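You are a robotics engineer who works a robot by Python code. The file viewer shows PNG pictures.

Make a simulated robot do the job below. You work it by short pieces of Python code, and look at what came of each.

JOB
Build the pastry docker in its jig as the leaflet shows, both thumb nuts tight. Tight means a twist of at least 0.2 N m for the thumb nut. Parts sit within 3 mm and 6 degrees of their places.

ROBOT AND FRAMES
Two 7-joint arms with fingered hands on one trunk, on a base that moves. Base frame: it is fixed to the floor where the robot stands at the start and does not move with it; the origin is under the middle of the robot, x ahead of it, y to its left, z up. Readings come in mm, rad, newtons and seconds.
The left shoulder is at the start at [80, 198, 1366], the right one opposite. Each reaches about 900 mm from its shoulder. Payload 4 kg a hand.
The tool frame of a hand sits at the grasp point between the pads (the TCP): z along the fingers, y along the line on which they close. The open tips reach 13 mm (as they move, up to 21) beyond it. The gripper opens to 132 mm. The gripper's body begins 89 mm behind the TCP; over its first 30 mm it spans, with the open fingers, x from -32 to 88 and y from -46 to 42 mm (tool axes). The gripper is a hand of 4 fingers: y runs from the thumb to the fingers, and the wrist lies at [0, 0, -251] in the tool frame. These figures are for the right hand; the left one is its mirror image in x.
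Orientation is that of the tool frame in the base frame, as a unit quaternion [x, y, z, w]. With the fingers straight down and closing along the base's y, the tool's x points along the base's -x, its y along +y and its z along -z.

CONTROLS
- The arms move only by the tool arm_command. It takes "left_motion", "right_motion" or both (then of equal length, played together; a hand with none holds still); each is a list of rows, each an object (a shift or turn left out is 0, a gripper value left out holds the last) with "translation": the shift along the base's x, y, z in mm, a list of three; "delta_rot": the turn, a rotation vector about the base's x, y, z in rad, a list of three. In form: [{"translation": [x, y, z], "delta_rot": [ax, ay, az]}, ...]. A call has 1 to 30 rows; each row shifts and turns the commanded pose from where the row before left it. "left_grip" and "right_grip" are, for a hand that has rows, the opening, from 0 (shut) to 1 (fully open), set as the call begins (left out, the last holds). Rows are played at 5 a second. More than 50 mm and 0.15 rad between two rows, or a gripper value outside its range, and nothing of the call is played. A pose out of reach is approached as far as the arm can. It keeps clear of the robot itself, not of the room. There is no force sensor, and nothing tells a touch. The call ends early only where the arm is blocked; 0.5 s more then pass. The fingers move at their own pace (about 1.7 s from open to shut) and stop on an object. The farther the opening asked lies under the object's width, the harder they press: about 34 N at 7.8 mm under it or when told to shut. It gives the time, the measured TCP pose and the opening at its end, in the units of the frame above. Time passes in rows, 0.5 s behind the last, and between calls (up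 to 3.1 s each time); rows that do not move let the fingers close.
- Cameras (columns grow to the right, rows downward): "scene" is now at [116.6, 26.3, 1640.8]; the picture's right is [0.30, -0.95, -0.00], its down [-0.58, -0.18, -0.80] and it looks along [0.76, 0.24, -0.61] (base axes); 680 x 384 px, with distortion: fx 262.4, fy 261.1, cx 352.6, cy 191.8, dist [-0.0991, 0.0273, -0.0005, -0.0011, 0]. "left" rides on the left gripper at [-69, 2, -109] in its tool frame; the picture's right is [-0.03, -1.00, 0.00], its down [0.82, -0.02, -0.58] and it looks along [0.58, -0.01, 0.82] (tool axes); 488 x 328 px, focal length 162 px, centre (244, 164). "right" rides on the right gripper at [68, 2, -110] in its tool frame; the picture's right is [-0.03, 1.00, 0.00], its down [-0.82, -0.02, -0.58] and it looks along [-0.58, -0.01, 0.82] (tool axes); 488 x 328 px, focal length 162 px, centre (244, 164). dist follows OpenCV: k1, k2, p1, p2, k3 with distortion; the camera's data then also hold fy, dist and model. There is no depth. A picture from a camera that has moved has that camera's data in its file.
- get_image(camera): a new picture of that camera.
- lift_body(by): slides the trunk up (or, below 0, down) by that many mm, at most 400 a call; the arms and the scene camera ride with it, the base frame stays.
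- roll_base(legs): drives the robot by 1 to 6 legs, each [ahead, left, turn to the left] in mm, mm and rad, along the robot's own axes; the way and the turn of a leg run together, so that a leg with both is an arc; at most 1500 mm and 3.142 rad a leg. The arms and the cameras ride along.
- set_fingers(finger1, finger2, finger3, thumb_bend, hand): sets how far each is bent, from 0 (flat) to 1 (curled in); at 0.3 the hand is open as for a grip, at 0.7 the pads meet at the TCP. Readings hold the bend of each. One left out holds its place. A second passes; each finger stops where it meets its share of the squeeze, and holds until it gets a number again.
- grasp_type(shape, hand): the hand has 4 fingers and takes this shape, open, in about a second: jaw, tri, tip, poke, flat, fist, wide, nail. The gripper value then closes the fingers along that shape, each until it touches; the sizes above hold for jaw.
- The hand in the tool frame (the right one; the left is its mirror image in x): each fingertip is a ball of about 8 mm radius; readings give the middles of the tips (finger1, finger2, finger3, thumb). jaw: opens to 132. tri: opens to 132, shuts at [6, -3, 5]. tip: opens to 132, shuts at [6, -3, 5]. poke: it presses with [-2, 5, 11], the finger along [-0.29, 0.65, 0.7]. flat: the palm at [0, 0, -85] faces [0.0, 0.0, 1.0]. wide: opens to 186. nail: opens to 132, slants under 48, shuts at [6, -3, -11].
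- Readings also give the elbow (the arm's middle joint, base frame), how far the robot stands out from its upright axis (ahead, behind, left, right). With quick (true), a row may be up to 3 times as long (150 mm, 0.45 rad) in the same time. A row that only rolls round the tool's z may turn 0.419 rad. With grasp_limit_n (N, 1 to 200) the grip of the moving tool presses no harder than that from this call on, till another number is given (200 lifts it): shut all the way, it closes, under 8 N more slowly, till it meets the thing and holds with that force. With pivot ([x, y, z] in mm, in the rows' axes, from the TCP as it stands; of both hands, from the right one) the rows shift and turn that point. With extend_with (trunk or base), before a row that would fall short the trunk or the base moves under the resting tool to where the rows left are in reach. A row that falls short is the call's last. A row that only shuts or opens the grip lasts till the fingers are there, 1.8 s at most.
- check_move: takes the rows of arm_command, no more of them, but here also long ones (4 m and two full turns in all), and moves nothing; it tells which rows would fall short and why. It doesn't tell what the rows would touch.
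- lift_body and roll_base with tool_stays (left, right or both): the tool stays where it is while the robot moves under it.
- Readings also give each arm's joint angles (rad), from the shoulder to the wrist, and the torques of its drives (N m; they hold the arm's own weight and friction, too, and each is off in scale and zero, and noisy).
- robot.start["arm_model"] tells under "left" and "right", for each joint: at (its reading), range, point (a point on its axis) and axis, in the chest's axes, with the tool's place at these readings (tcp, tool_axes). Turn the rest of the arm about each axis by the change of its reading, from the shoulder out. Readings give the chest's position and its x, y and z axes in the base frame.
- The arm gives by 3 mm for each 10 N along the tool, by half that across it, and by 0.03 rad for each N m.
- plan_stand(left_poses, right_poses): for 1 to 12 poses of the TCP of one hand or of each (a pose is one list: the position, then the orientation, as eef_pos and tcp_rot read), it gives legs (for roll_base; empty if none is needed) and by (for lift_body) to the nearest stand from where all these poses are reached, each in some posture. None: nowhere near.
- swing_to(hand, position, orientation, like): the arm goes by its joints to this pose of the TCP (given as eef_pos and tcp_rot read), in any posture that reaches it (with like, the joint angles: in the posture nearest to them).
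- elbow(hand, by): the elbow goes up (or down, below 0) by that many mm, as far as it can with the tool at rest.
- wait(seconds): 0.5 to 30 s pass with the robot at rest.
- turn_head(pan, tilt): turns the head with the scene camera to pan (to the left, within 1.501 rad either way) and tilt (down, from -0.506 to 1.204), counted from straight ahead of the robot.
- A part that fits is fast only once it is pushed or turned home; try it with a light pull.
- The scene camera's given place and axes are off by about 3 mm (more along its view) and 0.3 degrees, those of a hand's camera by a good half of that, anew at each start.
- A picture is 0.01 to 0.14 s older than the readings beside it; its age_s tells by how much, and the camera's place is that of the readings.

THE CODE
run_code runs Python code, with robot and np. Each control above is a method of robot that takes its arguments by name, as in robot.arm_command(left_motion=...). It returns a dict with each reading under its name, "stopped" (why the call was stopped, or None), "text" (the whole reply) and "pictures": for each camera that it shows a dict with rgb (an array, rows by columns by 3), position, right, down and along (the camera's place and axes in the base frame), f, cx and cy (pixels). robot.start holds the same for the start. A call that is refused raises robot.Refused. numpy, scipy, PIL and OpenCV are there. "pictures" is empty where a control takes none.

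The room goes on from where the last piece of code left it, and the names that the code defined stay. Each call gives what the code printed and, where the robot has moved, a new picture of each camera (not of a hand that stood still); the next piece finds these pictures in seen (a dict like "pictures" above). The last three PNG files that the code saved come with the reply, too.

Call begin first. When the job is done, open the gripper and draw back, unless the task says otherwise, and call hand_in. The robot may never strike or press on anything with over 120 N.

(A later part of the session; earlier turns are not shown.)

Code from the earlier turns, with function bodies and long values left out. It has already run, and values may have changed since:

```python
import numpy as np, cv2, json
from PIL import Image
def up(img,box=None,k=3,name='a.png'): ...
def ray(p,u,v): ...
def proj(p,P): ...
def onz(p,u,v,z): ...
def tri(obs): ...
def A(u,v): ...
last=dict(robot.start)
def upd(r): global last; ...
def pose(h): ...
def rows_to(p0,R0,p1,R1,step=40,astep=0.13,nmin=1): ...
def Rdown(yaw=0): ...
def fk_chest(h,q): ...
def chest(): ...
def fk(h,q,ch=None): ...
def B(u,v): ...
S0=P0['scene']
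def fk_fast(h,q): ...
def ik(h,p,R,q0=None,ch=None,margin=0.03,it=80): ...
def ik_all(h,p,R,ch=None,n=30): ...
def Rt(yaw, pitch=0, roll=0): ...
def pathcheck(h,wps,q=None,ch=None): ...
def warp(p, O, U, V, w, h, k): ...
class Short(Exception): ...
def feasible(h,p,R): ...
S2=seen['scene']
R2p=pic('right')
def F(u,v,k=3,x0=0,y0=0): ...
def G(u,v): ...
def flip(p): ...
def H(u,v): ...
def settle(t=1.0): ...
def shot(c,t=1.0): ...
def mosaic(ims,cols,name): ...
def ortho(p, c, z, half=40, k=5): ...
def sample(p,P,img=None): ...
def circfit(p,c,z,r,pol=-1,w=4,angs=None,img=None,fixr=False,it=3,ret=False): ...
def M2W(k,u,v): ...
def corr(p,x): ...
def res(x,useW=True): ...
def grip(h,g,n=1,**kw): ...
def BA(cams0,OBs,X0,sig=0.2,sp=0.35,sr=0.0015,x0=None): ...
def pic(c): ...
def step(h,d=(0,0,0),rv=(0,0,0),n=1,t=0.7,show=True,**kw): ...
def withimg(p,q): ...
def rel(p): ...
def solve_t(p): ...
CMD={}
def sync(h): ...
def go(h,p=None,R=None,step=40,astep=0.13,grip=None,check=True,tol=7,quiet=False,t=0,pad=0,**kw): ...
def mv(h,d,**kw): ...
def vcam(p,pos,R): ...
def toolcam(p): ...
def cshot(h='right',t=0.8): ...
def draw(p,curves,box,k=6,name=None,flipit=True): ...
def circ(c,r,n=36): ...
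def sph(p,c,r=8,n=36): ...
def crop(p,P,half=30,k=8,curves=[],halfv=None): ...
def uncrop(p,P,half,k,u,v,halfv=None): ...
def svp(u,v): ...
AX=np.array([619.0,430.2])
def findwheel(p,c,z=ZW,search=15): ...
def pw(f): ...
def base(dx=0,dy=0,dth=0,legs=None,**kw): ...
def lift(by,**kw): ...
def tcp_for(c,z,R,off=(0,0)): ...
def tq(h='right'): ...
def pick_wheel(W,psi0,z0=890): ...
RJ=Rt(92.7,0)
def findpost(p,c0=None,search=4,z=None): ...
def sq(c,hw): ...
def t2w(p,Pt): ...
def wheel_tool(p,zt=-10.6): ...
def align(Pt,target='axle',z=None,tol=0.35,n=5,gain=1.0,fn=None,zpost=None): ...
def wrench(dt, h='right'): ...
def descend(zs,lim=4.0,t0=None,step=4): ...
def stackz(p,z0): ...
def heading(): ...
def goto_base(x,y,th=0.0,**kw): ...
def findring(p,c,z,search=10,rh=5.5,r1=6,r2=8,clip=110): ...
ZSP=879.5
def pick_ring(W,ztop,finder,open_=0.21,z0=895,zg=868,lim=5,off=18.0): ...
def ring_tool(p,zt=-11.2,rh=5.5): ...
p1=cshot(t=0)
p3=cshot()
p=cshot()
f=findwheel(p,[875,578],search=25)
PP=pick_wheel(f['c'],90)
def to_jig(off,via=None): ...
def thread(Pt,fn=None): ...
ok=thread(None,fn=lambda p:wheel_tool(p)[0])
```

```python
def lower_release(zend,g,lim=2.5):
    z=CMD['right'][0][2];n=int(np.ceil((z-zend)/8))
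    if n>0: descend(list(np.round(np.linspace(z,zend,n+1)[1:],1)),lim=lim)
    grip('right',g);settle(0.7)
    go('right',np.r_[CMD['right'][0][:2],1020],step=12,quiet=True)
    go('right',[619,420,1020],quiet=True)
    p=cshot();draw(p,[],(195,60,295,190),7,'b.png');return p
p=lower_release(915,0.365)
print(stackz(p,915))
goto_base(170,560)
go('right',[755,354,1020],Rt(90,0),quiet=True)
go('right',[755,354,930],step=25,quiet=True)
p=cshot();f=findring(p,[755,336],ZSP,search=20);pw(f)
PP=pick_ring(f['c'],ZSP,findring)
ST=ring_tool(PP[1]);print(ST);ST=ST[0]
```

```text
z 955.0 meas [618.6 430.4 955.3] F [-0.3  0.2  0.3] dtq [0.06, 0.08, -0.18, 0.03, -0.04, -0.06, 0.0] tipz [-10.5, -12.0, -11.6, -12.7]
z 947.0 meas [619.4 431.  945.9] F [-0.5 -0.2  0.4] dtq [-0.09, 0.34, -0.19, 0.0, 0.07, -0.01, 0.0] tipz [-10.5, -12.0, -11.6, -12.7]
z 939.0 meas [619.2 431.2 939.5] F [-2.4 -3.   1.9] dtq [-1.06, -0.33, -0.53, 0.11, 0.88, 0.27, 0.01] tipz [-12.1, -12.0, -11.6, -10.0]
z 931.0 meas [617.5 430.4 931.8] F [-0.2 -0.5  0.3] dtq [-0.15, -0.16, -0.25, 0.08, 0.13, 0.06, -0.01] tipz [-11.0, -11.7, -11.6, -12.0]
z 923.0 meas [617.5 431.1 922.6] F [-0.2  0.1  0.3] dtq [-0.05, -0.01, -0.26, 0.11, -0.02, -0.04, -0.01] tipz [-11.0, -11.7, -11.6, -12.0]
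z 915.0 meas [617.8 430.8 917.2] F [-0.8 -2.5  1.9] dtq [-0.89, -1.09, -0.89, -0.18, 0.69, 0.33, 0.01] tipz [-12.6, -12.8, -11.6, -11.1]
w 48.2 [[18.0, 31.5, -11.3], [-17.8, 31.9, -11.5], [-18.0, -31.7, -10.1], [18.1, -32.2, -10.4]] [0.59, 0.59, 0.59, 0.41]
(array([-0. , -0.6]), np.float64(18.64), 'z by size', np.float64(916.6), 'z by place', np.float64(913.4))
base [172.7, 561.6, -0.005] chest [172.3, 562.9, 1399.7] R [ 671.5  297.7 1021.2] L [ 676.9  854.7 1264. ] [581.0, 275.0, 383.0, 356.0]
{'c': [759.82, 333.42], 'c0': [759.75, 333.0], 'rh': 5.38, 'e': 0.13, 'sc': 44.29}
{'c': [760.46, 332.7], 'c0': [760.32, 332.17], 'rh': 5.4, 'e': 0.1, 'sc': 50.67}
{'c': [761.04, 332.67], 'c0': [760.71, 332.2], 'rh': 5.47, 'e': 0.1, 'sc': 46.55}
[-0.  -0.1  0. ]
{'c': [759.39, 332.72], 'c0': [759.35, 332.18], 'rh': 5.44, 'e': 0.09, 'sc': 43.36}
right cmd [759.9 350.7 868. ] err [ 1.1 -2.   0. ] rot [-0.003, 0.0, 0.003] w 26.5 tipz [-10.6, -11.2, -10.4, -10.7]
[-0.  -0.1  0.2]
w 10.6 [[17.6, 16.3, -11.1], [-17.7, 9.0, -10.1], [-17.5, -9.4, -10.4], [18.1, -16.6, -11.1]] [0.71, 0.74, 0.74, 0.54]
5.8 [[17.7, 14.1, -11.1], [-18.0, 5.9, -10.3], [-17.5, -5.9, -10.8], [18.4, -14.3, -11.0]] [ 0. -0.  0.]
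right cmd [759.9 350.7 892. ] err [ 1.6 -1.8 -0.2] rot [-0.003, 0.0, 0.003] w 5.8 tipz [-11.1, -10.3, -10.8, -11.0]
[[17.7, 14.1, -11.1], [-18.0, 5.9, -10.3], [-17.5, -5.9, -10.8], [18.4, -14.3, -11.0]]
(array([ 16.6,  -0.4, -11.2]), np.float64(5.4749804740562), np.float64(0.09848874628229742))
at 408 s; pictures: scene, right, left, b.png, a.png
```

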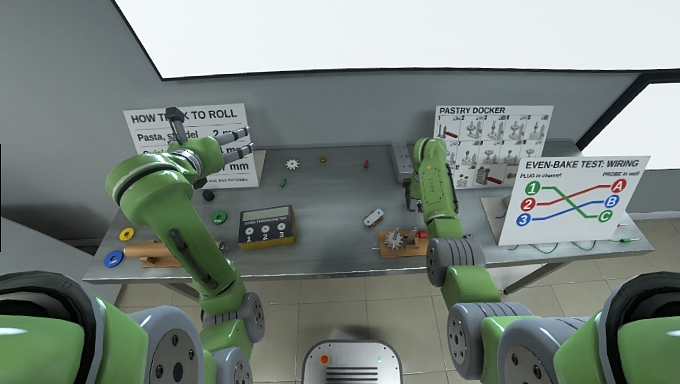

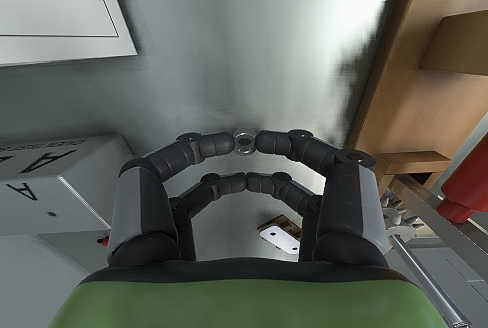

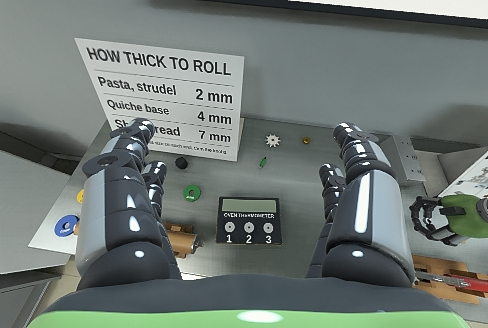

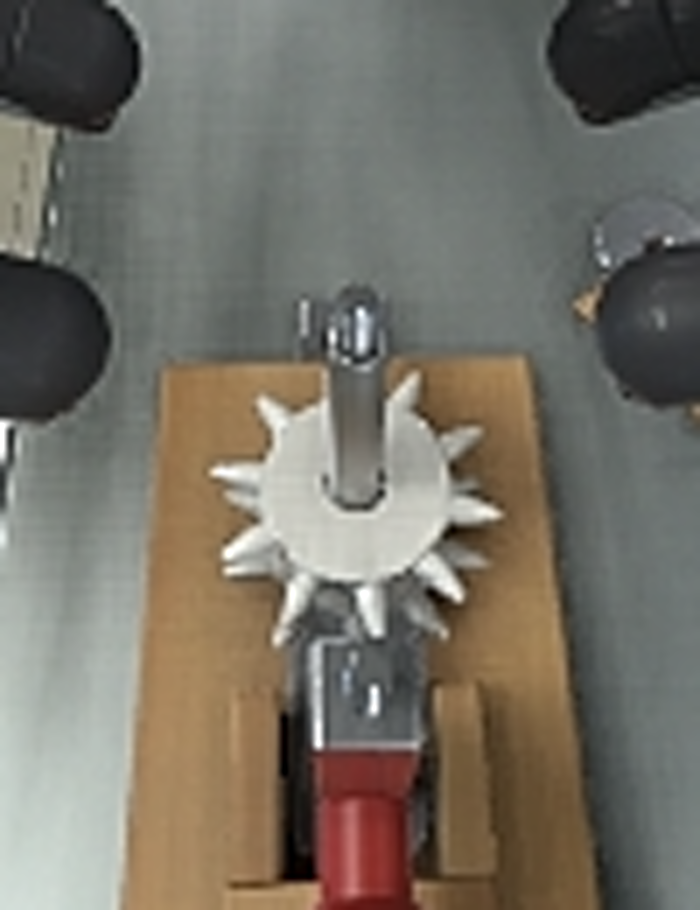

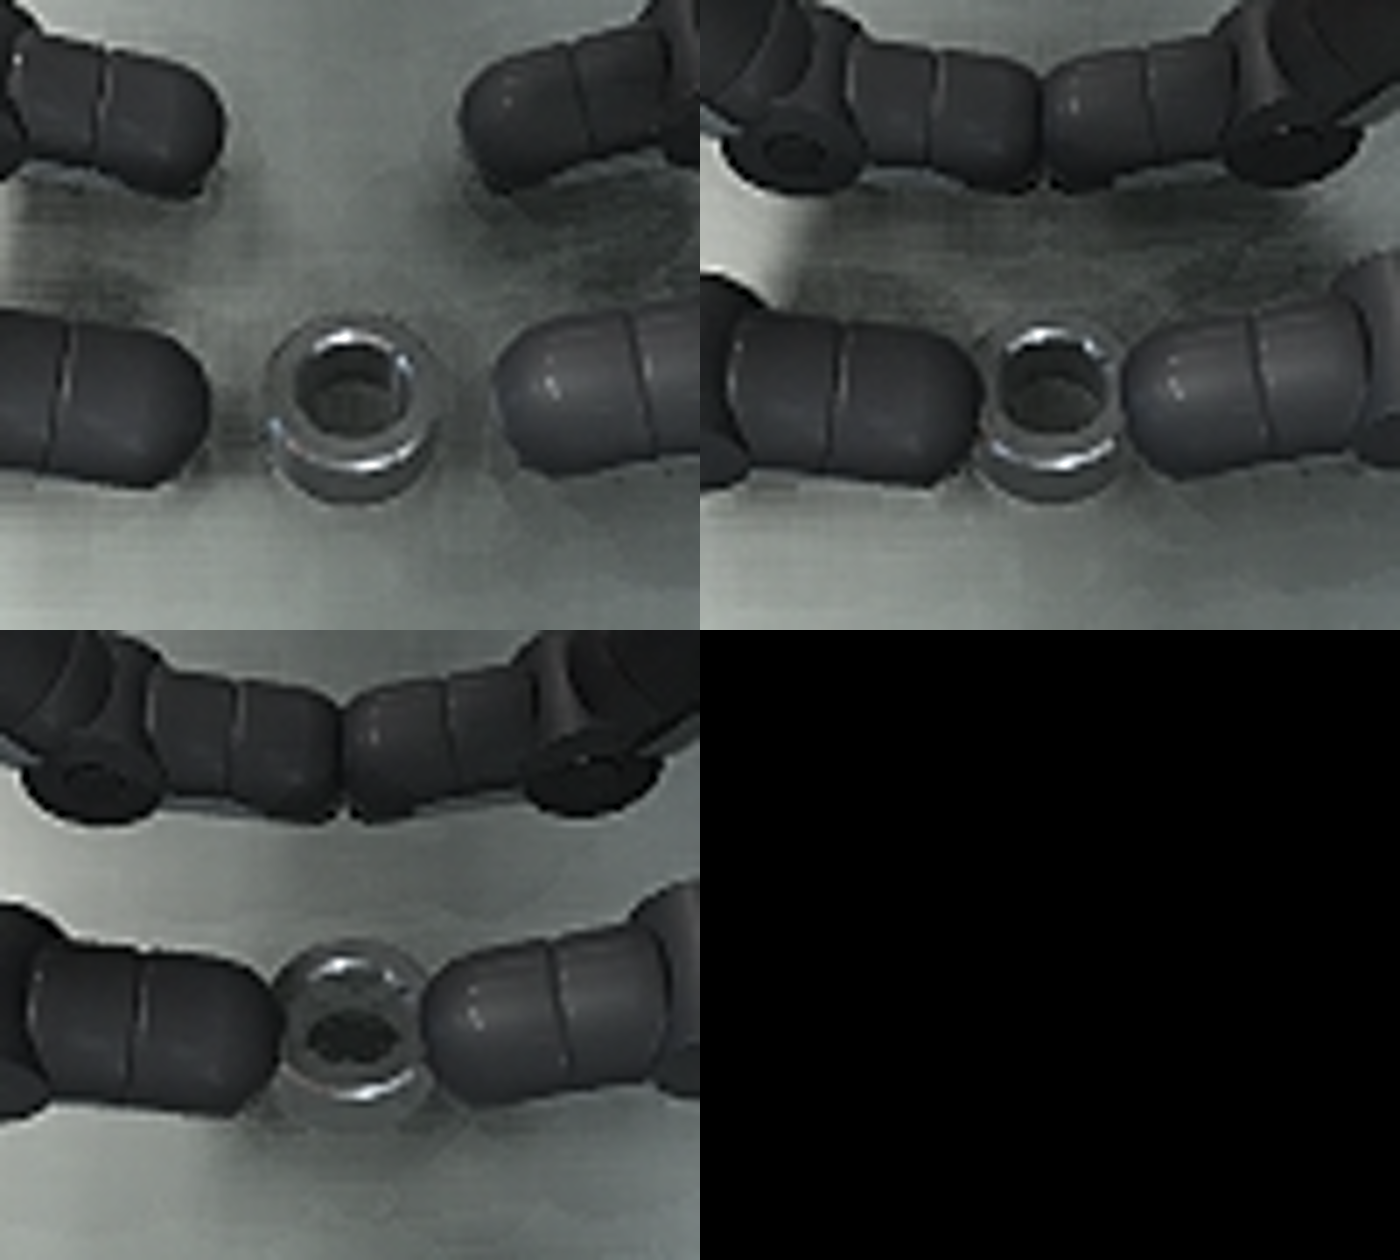

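```python
to_jig(ST)
ok=thread(ST);print(ok)
if ok: p=lower_release(918,0.3)
```

```text
base [108.7, 692.3, -0.005] chest [114.8, 691.3, 1398.7] R [ 620.7  448.2 1021.8] L [ 619.4  983.9 1263.4] [579.0, 275.0, 383.0, 334.0]
cmd [617.8 446.8 994. ] post [620.3 380.9] 6.3 4.12 part z 1006.0 delta [2.54, -0.69] tq [12.8 10.7  6.6]
cmd [620.3 446.1 994. ] post [621.5 380.5] 6.4 3.9 part z 1006.9 delta [-0.7, 0.34] tq [12.8 10.8  6.7]
cmd [619.6 446.4 994. ] post [621.5 380.4] 6.4 3.96 part z 1007.0 delta [-0.6, 0.24] tq [13.2 10.7  6.6]
cmd [619.6 446.4 979. ] post [621.4 380.4] 6.4 4.0 part z 992.1 delta [-0.87, -1.52] tq [13.  10.7  6.7]
cmd [618.9 445.2 979. ] post [622.  380.2] 6.3 3.88 part z 990.5 delta [0.04, 0.29] tq [13.2 10.6  6.7]
z 976 meas [617.1 446.6 977. ] F [-0.1  0.   0.1] dtq [-0.02, -0.3, 0.03, 0.05, 0.0, -0.02, 0.0] tipz [-10.7, -10.3, -10.8, -10.7]
z 974 meas [618.6 446.7 974. ] F [ 0.1  0.  -0.1] dtq [0.01, -0.25, -0.01, 0.06, -0.01, 0.0, -0.01] tipz [-9.7, -10.3, -10.8, -11.2]
z 972 meas [618.7 446.3 973.3] F [ 0.8  0.3 -0.2] dtq [0.06, -0.46, -0.09, -0.03, -0.1, 0.02, 0.0] tipz [-10.6, -10.3, -10.8, -10.9]
z 970 meas [618.  447.1 969.9] F [ 0.5  0.3 -0.1] dtq [0.07, -0.32, -0.07, -0.06, -0.09, 0.0, -0.01] tipz [-10.6, -10.3, -10.8, -10.9]
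z 967 meas [617.9 446.2 968.1] F [ 0.6  0.4 -0. ] dtq [0.18, -0.15, -0.18, -0.09, -0.12, -0.01, 0.01] tipz [-10.6, -10.3, -10.8, -10.9]
z 963 meas [616.9 445.8 964.1] F [ 0.6  0.3 -0.3] dtq [0.14, -0.51, 0.02, 0.08, -0.08, 0.0, 0.0] tipz [-10.6, -10.3, -10.8, -10.9]
True
z 955.5 meas [618.1 444.9 955.5] F [-0.1 -0.1  0.1] dtq [-0.15, 0.13, -0.1, 0.01, 0.01, 0.02, 0.01] tipz [-10.6, -10.3, -10.8, -10.9]
z 948.0 meas [618.  446.3 946.6] F [-0.5 -0.2  0.3] dtq [-0.1, 0.29, -0.14, 0.07, 0.07, -0.01, 0.0] tipz [-11.4, -10.3, -10.8, -10.9]
z 940.5 meas [616.9 446.7 939.1] F [ 0.2 -0.2  0.5] dtq [-0.16, -0.24, -0.41, -0.14, 0.04, 0.07, 0.0] tipz [-11.4, -10.3, -10.8, -10.9]
z 933.0 meas [617.6 447.2 932.9] F [-0.6 -0.2  0.5] dtq [-0.15, 0.54, -0.33, 0.03, 0.06, -0.01, 0.0] tipz [-11.4, -10.3, -10.8, -10.9]
z 925.5 meas [618.  446.4 924.4] F [-0.  -0.   0.5] dtq [-0.05, 0.1, -0.45, -0.06, 0.0, 0.01, 0.0] tipz [-11.4, -10.3, -10.8, -10.9]
z 918.0 meas [618.  445.7 917.4] F [0.3 1.  0.1] dtq [0.29, 0.16, -0.32, 0.03, -0.28, -0.13, 0.0] tipz [-11.4, -10.3, -10.8, -10.9]
w 38.8 [[18.2, 28.3, -10.4], [-17.7, 27.4, -10.4], [-18.0, -28.5, -11.2], [17.7, -27.7, -10.2]] [0.62, 0.62, 0.62, 0.47]
at 442 s; pictures: scene, right, left, a.png, b.png
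```

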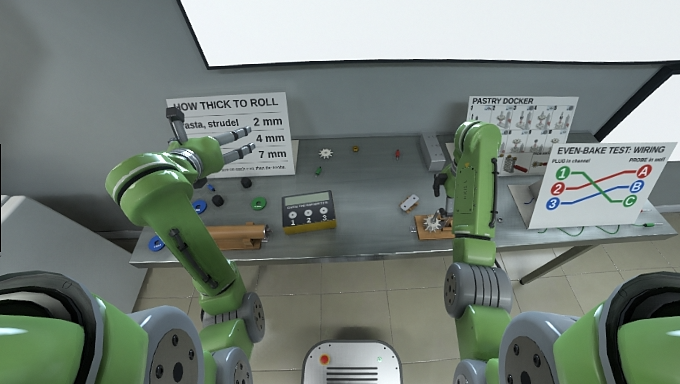

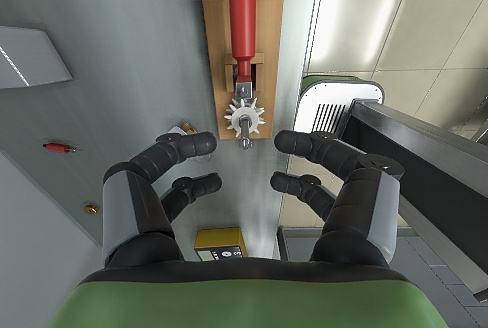

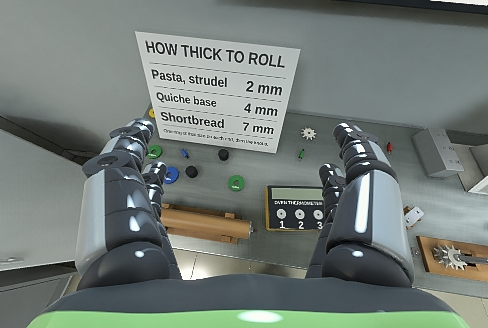

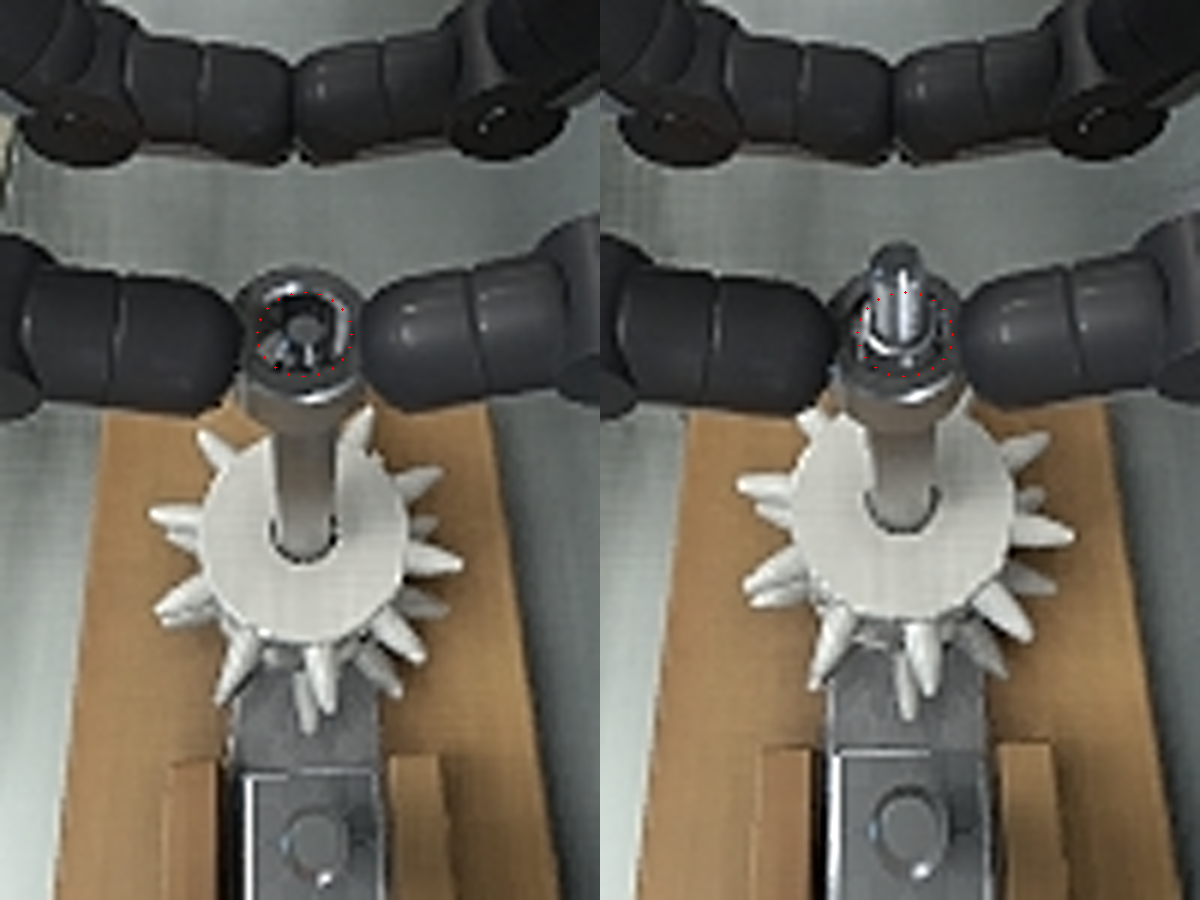

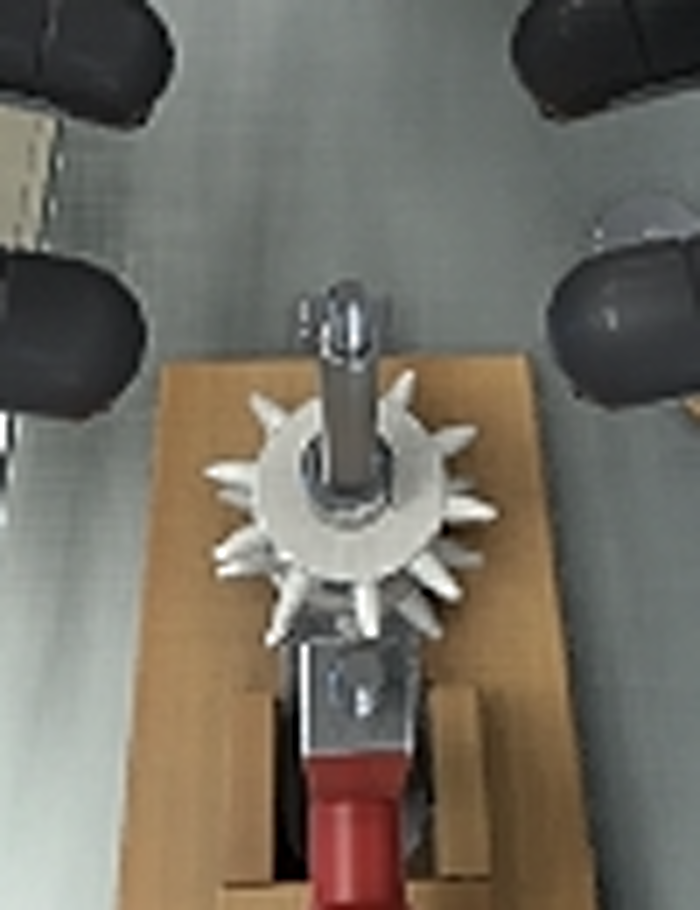

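```python
print('left leg foot',onz(S0,185,309,0),'right leg foot',onz(S2,357,327,0),'right rear foot',onz(R2p,*F(741,793),0))
go('right',[620,470,1030],Rt(90,0),quiet=True)
goto_base(115,900)
goto_base(335,900)
go('right',[940,780,1030],Rt(90,0),quiet=True,grip=0.365)
p=cshot()
Image.fromarray(ortho(p,[940,790],874,150,4)).save('a.png')
f=findwheel(p,[954,790],search=25);pw(f)
```

```text
left leg foot [ 588.1 1354.8    0. ] right leg foot [ 662.1 -408.6    0. ] right rear foot [1040.6 -407.5    0. ]
base [115.9, 902.1, -0.005] chest [119.4, 903.7, 1403.3] R [ 625.9  686.3 1027.9] L [ 622.6 1199.2 1263. ] [585.0, 275.0, 383.0, 311.0]
base [331.8, 906.7, -0.004] chest [331.8, 902.2, 1402.4] R [ 838.4  684.1 1028.6] L [ 834.3 1197.1 1263.6] [585.0, 275.0, 383.0, 311.0]
{'c': [959.35, 792.8], 'rh': 5.39, 'e': 0.1, 'co': [958.93, 792.78], 'ro': 19.05, 'e2': 0.2, 'ph': -10.59, 'sc': 128.85}
at 452 s; pictures: scene, right, left, a.png
```

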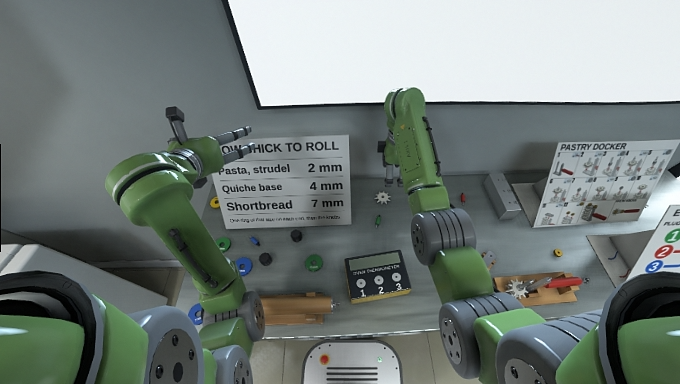

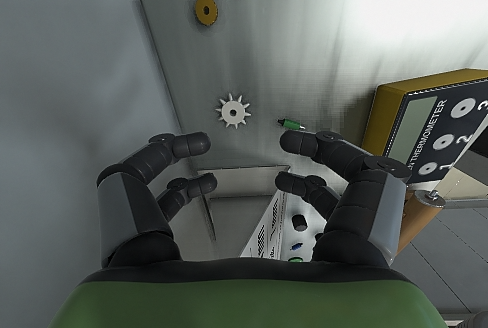

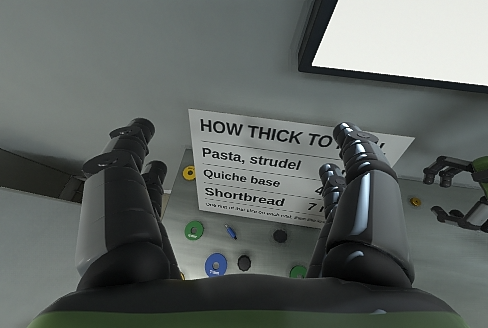

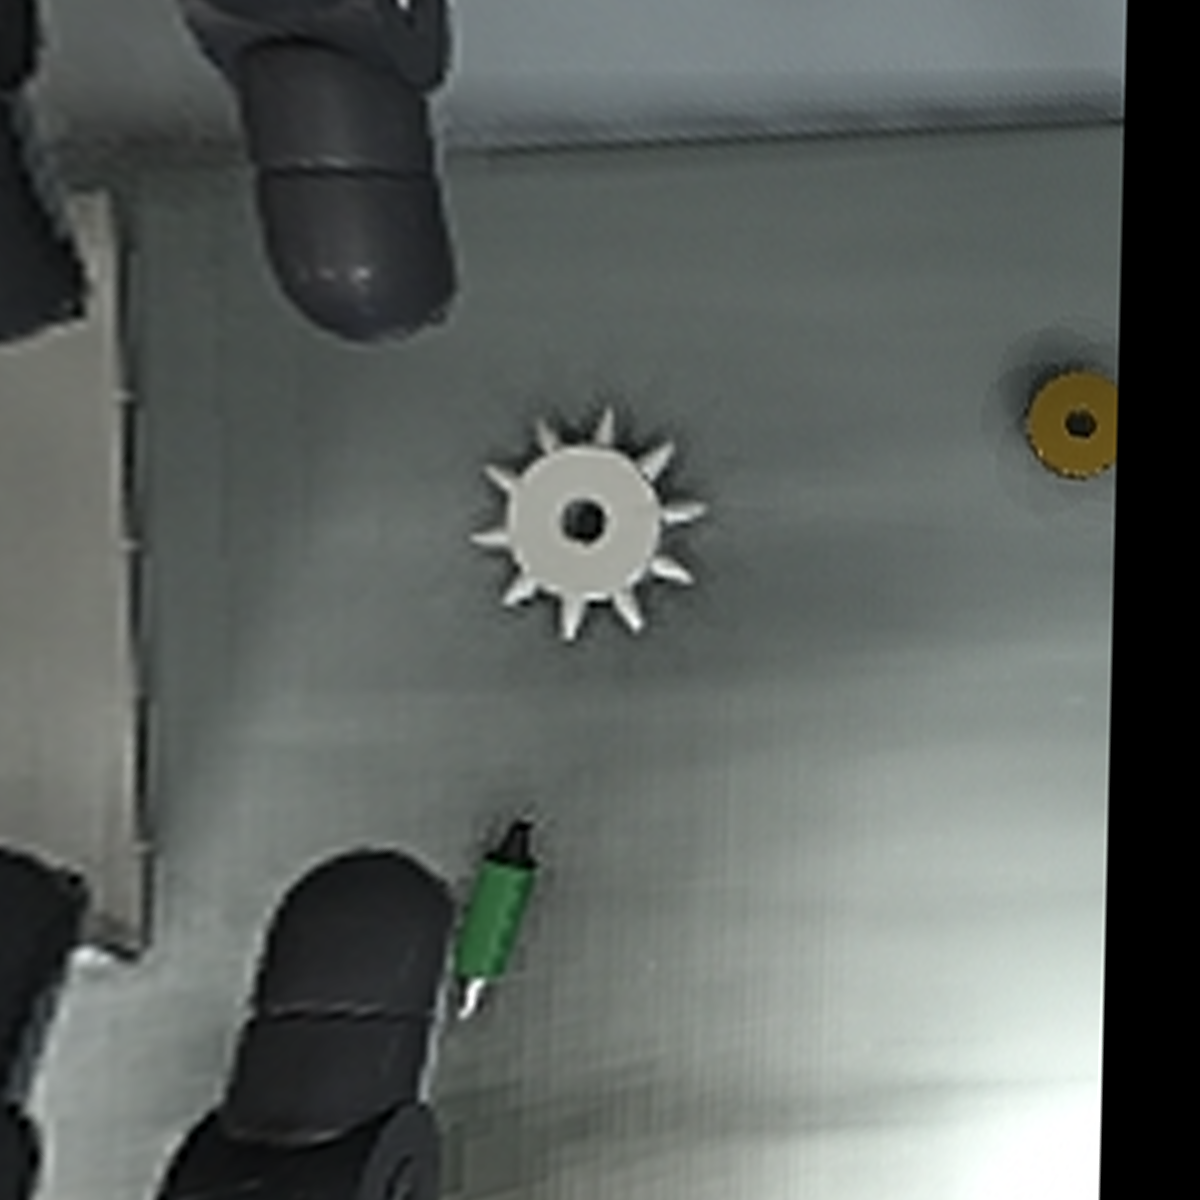

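```python
go('right',[957,792,1000],Rt(25.4,0),quiet=True)
go('right',[959,793,930],step=20,quiet=True)
p=cshot();f=findwheel(p,[959,793],search=25);pw(f)
assert f['sc']>40 and np.linalg.norm(f['c']-[959,793])<6
PP=pick_wheel(f['c'],25)
print(wheel_tool(PP[1]),wheel_tool(PP[2]))
```

```text
{'c': [958.99, 794.75], 'rh': 5.65, 'e': 0.1, 'co': [958.79, 794.73], 'ro': 19.05, 'e2': 0.14, 'ph': -10.88, 'sc': 108.35}
{'c': [959.51, 793.66], 'rh': 5.5, 'e': 0.08, 'co': [959.54, 793.7], 'ro': 18.98, 'e2': 0.15, 'ph': -11.01, 'sc': 96.01}
{'c': [959.49, 794.49], 'rh': 5.61, 'e': 0.1, 'co': [959.47, 794.48], 'ro': 18.99, 'e2': 0.13, 'ph': -10.57, 'sc': 93.66}
right cmd [959.5 794.2 871. ] err [-0.2 -1.   0.4] rot [0.003, 0.003, 0.003] w 48.6 tipz [-10.8, -10.8, -11.4, -11.4]
[ 0.   0.2 -0.2 -0.2  0.  -0.   0. ]
right cmd [959.5 794.2 868. ] err [ 0.8 -0.3  1.3] rot [0.003, 0.003, 0.003] w 48.6 tipz [-10.8, -10.8, -11.4, -11.4]
[-0.   0.4 -0.2 -0.3  0.  -0.   0. ]
w 31.8 [[18.6, 21.4, -10.8], [-17.8, 23.6, -11.1], [-17.8, -22.9, -11.0], [17.8, -22.7, -9.8]] [0.67, 0.66, 0.66, 0.51]
27.6 [[18.0, 19.8, -11.0], [-19.0, 22.5, -10.9], [-18.4, -21.8, -10.9], [18.0, -23.2, -11.6]] [ 0.1 -2.1 -1.2 -0.8 -0.1 -0.  -0. ]
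right cmd [959.5 794.2 892. ] err [ 0.8 -0.1 -0.5] rot [0.003, 0.003, 0.003] w 27.5 tipz [-11.3, -11.8, -10.9, -11.6]
[[17.5, 19.0, -11.3], [-17.4, 20.8, -11.8], [-18.4, -21.8, -10.9], [18.0, -23.2, -11.6]]
(array([  1.3,  -0.8, -10.6]), np.float64(5.4805723400417365), np.float64(18.48643554348713)) (array([  1.4,  -0.8, -10.6]), np.float64(5.433578565614889), np.float64(18.390262826420265))
at 466 s; pictures: scene, right, a.png
```

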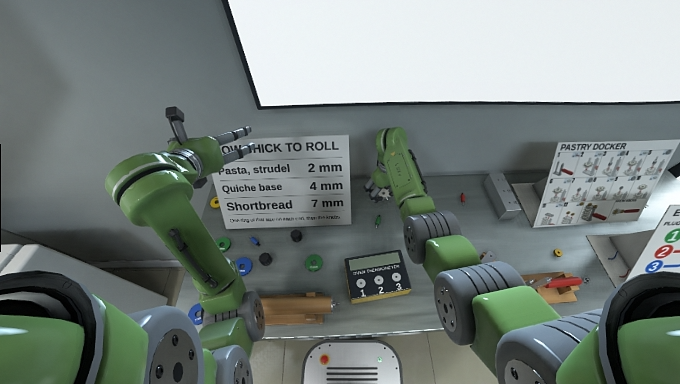

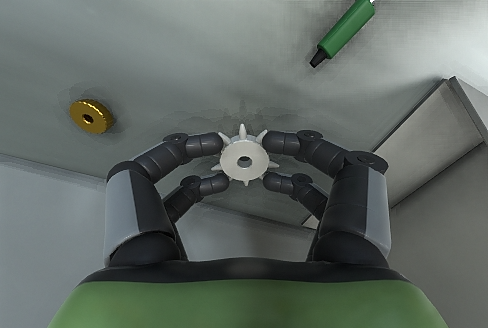

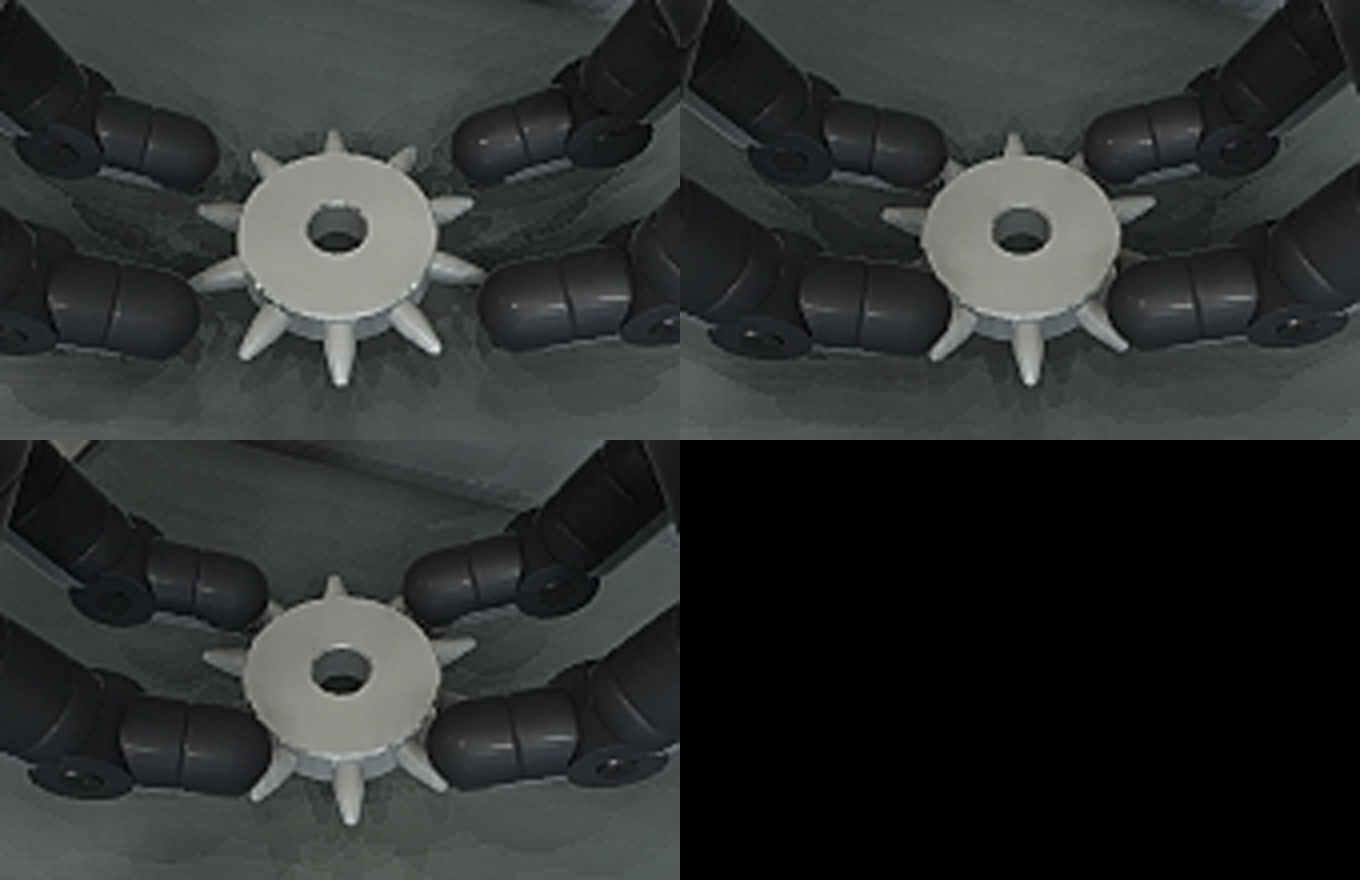

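```python
to_jig([1,-1])
ok=thread(None,fn=lambda p:wheel_tool(p)[0]);print(ok)
if ok:
    p=lower_release(927,0.365);print(stackz(p,934))
```

```text
base [108.9, 689.0, -0.0] chest [115.1, 689.7, 1398.4] R [ 619.8  452.  1023. ] L [ 619.5  983.5 1263.9] [582.0, 275.0, 383.0, 330.0]
cmd [618.  431.2 994. ] post [621.4 380.7] 6.5 3.63 part z 1005.8 delta [0.5, -0.45] tq [12.9 10.8  6.7]
cmd [618.  431.2 979. ] post [621.3 380. ] 6.5 3.57 part z 989.7 delta [0.75, -0.75] tq [13.3 10.9  6.5]
cmd [618.6 430.6 979. ] post [621.1 379.3] 6.6 3.78 part z 989.9 delta [-0.44, 0.33] tq [13.1 10.8  6.7]
cmd [618.2 430.8 979. ] post [621.1 379.3] 6.6 3.75 part z 989.9 delta [-0.44, 0.33] tq [13.  10.9  6.7]
cmd [617.8 431.1 979. ] post [621.2 379.9] 6.4 3.69 part z 990.0 delta [0.51, -0.9] tq [12.8 10.7  6.8]
cmd [618.3 430.4 979. ] post [621.2 379.9] 6.3 3.49 part z 990.0 delta [0.41, -0.9] tq [12.9 10.8  6.7]
cmd [618.6 429.6 979. ] post [620.9 381.1] 6.4 3.47 part z 990.6 delta [0.55, 0.29] tq [12.9 10.8  6.7]
z 976 meas [618.3 430.7 976.6] F [ 0.  -0.6  0.2] dtq [-0.2, -0.26, -0.21, 0.01, 0.16, 0.12, 0.0] tipz [-11.8, -12.1, -10.9, -11.7]
z 974 meas [617.5 431.4 972.4] F [-0.1 -0.4 -0.1] dtq [-0.22, -0.15, 0.1, 0.1, 0.08, 0.05, -0.01] tipz [-11.8, -12.1, -10.9, -11.7]
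z 972 meas [617.6 431.1 971.7] F [ 0.2 -0.1 -0. ] dtq [-0.11, -0.15, -0.07, 0.02, 0.01, 0.04, 0.0] tipz [-11.2, -12.1, -10.9, -11.7]
z 970 meas [614.9 431.8 969.8] F [ 0.  -0.  -0.1] dtq [-0.02, -0.1, -0.04, 0.09, 0.01, 0.01, 0.01] tipz [-11.2, -12.1, -10.9, -11.7]
z 967 meas [617.6 432.6 967.5] F [-0.  -0.1 -0. ] dtq [-0.07, -0.01, -0.06, 0.08, 0.03, 0.02, 0.0] tipz [-11.2, -12.1, -10.9, -11.7]
z 963 meas [616.3 430.1 962.3] F [ 0.   0.1 -0.1] dtq [-0.01, 0.06, -0.03, 0.07, -0.03, -0.01, -0.01] tipz [-11.2, -12.1, -10.9, -11.7]
True
z 955.8 meas [618.5 430.6 954.6] F [-0.5 -0.4  0.3] dtq [-0.15, 0.35, -0.16, 0.01, 0.11, 0.03, 0.01] tipz [-11.0, -10.2, -12.2, -11.7]
z 948.6 meas [617.6 430.9 948.9] F [ 0.  -0.2  0.1] dtq [-0.05, -0.02, -0.18, 0.04, 0.05, 0.04, 0.02] tipz [-11.0, -10.2, -12.2, -11.7]
z 941.4 meas [617.3 431.4 941.4] F [ 0.5 -0.8  0.5] dtq [-0.27, -0.71, -0.4, -0.19, 0.2, 0.2, 0.0] tipz [-11.2, -10.5, -12.2, -11.7]
z 934.2 meas [617.  430.7 935.1] F [ 0.  -0.5  0.1] dtq [-0.19, -0.15, -0.17, 0.02, 0.14, 0.1, -0.01] tipz [-11.2, -10.5, -12.2, -11.7]
z 927.0 meas [617.7 431.2 927.5] F [-0.  -0.2  0.1] dtq [-0.04, -0.09, -0.12, 0.01, 0.05, 0.03, 0.0] tipz [-11.2, -10.5, -12.2, -11.7]
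w 48.8 [[17.6, 32.7, -10.1], [-18.3, 31.3, -11.0], [-18.3, -31.2, -11.2], [17.7, -31.3, -11.9]] [0.59, 0.59, 0.59, 0.4]
(array([-0.8,  0.9]), np.float64(19.12), 'z by size', np.float64(940.4), 'z by place', np.float64(936.3))
at 503 s; pictures: scene, right, left, a.png, b.png
```

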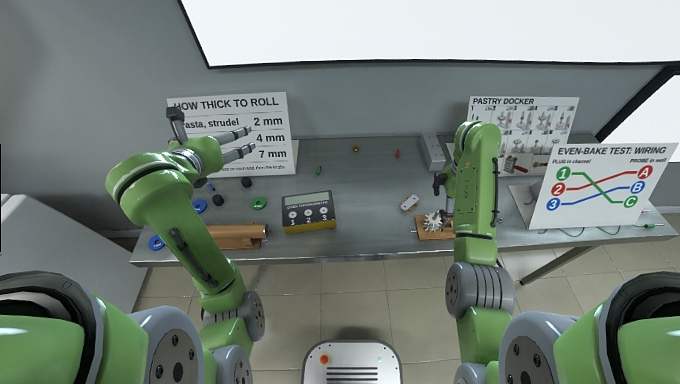

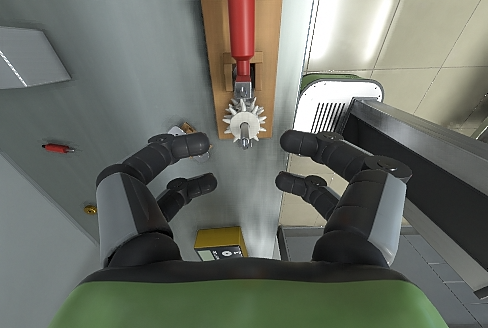

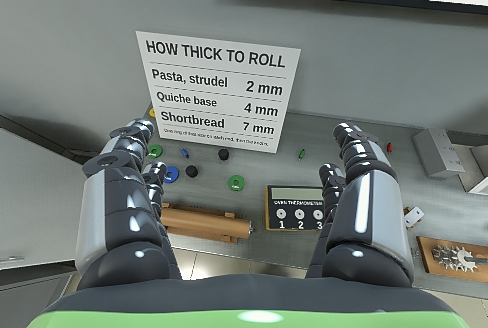

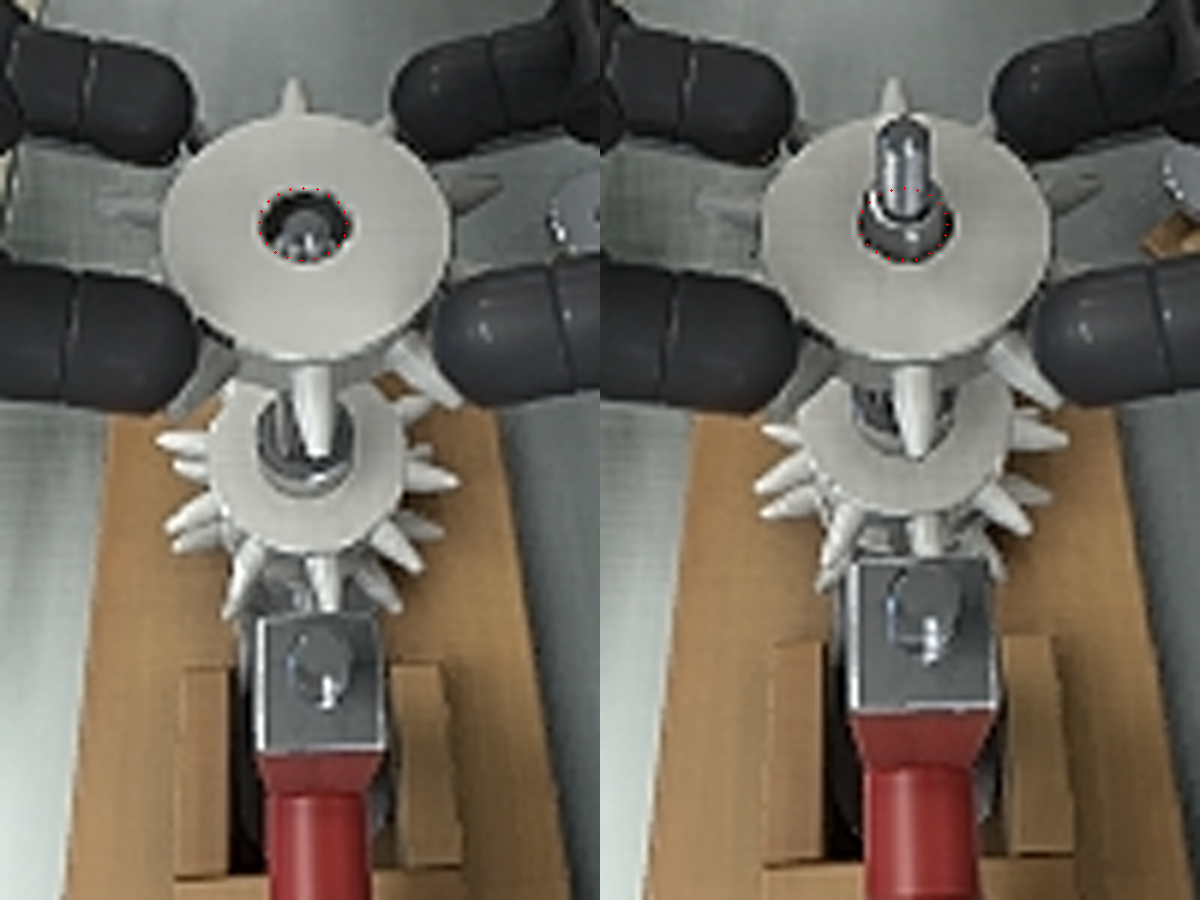

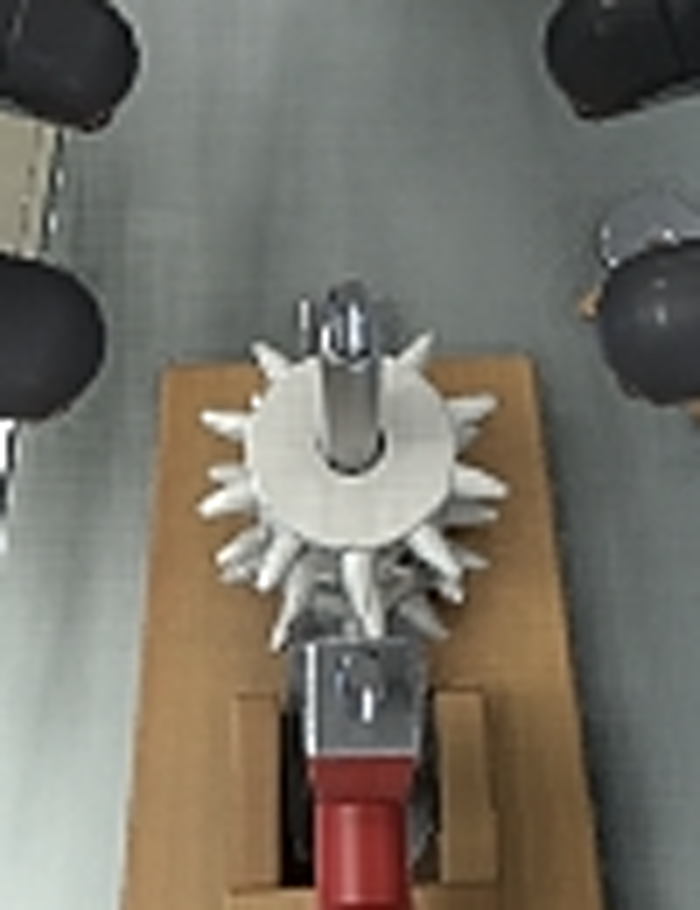

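```python
goto_base(85,520)
go('right',[635,230,1020],Rt(88,0),quiet=True)
a=cshot()
go('right',[560,190,1020],Rt(0,0),quiet=True)
b=cshot()
f=findring(a,[643,175],ZSP,search=20);pw(f);pw(findring(b,[643,175],ZSP,search=20))
up(flip(a),(90,100,400,328),4,'a.png');up(flip(b),(90,60,400,328),4,'b.png')
```

```text
base [85.2, 517.9, -0.008] chest [91.4, 519.7, 1398.0] R [ 595.2  252.3 1019.9] L [ 594.   813.8 1263.3] [585.0, 275.0, 382.0, 361.0]
{'c': [642.59, 174.51], 'c0': [642.25, 174.5], 'rh': 5.83, 'e': 0.18, 'sc': 30.01}
{'c': [642.33, 173.11], 'c0': [642.25, 173.25], 'rh': 5.23, 'e': 0.21, 'sc': 47.19}
at 512 s; pictures: scene, right, left, a.png, b.png
```

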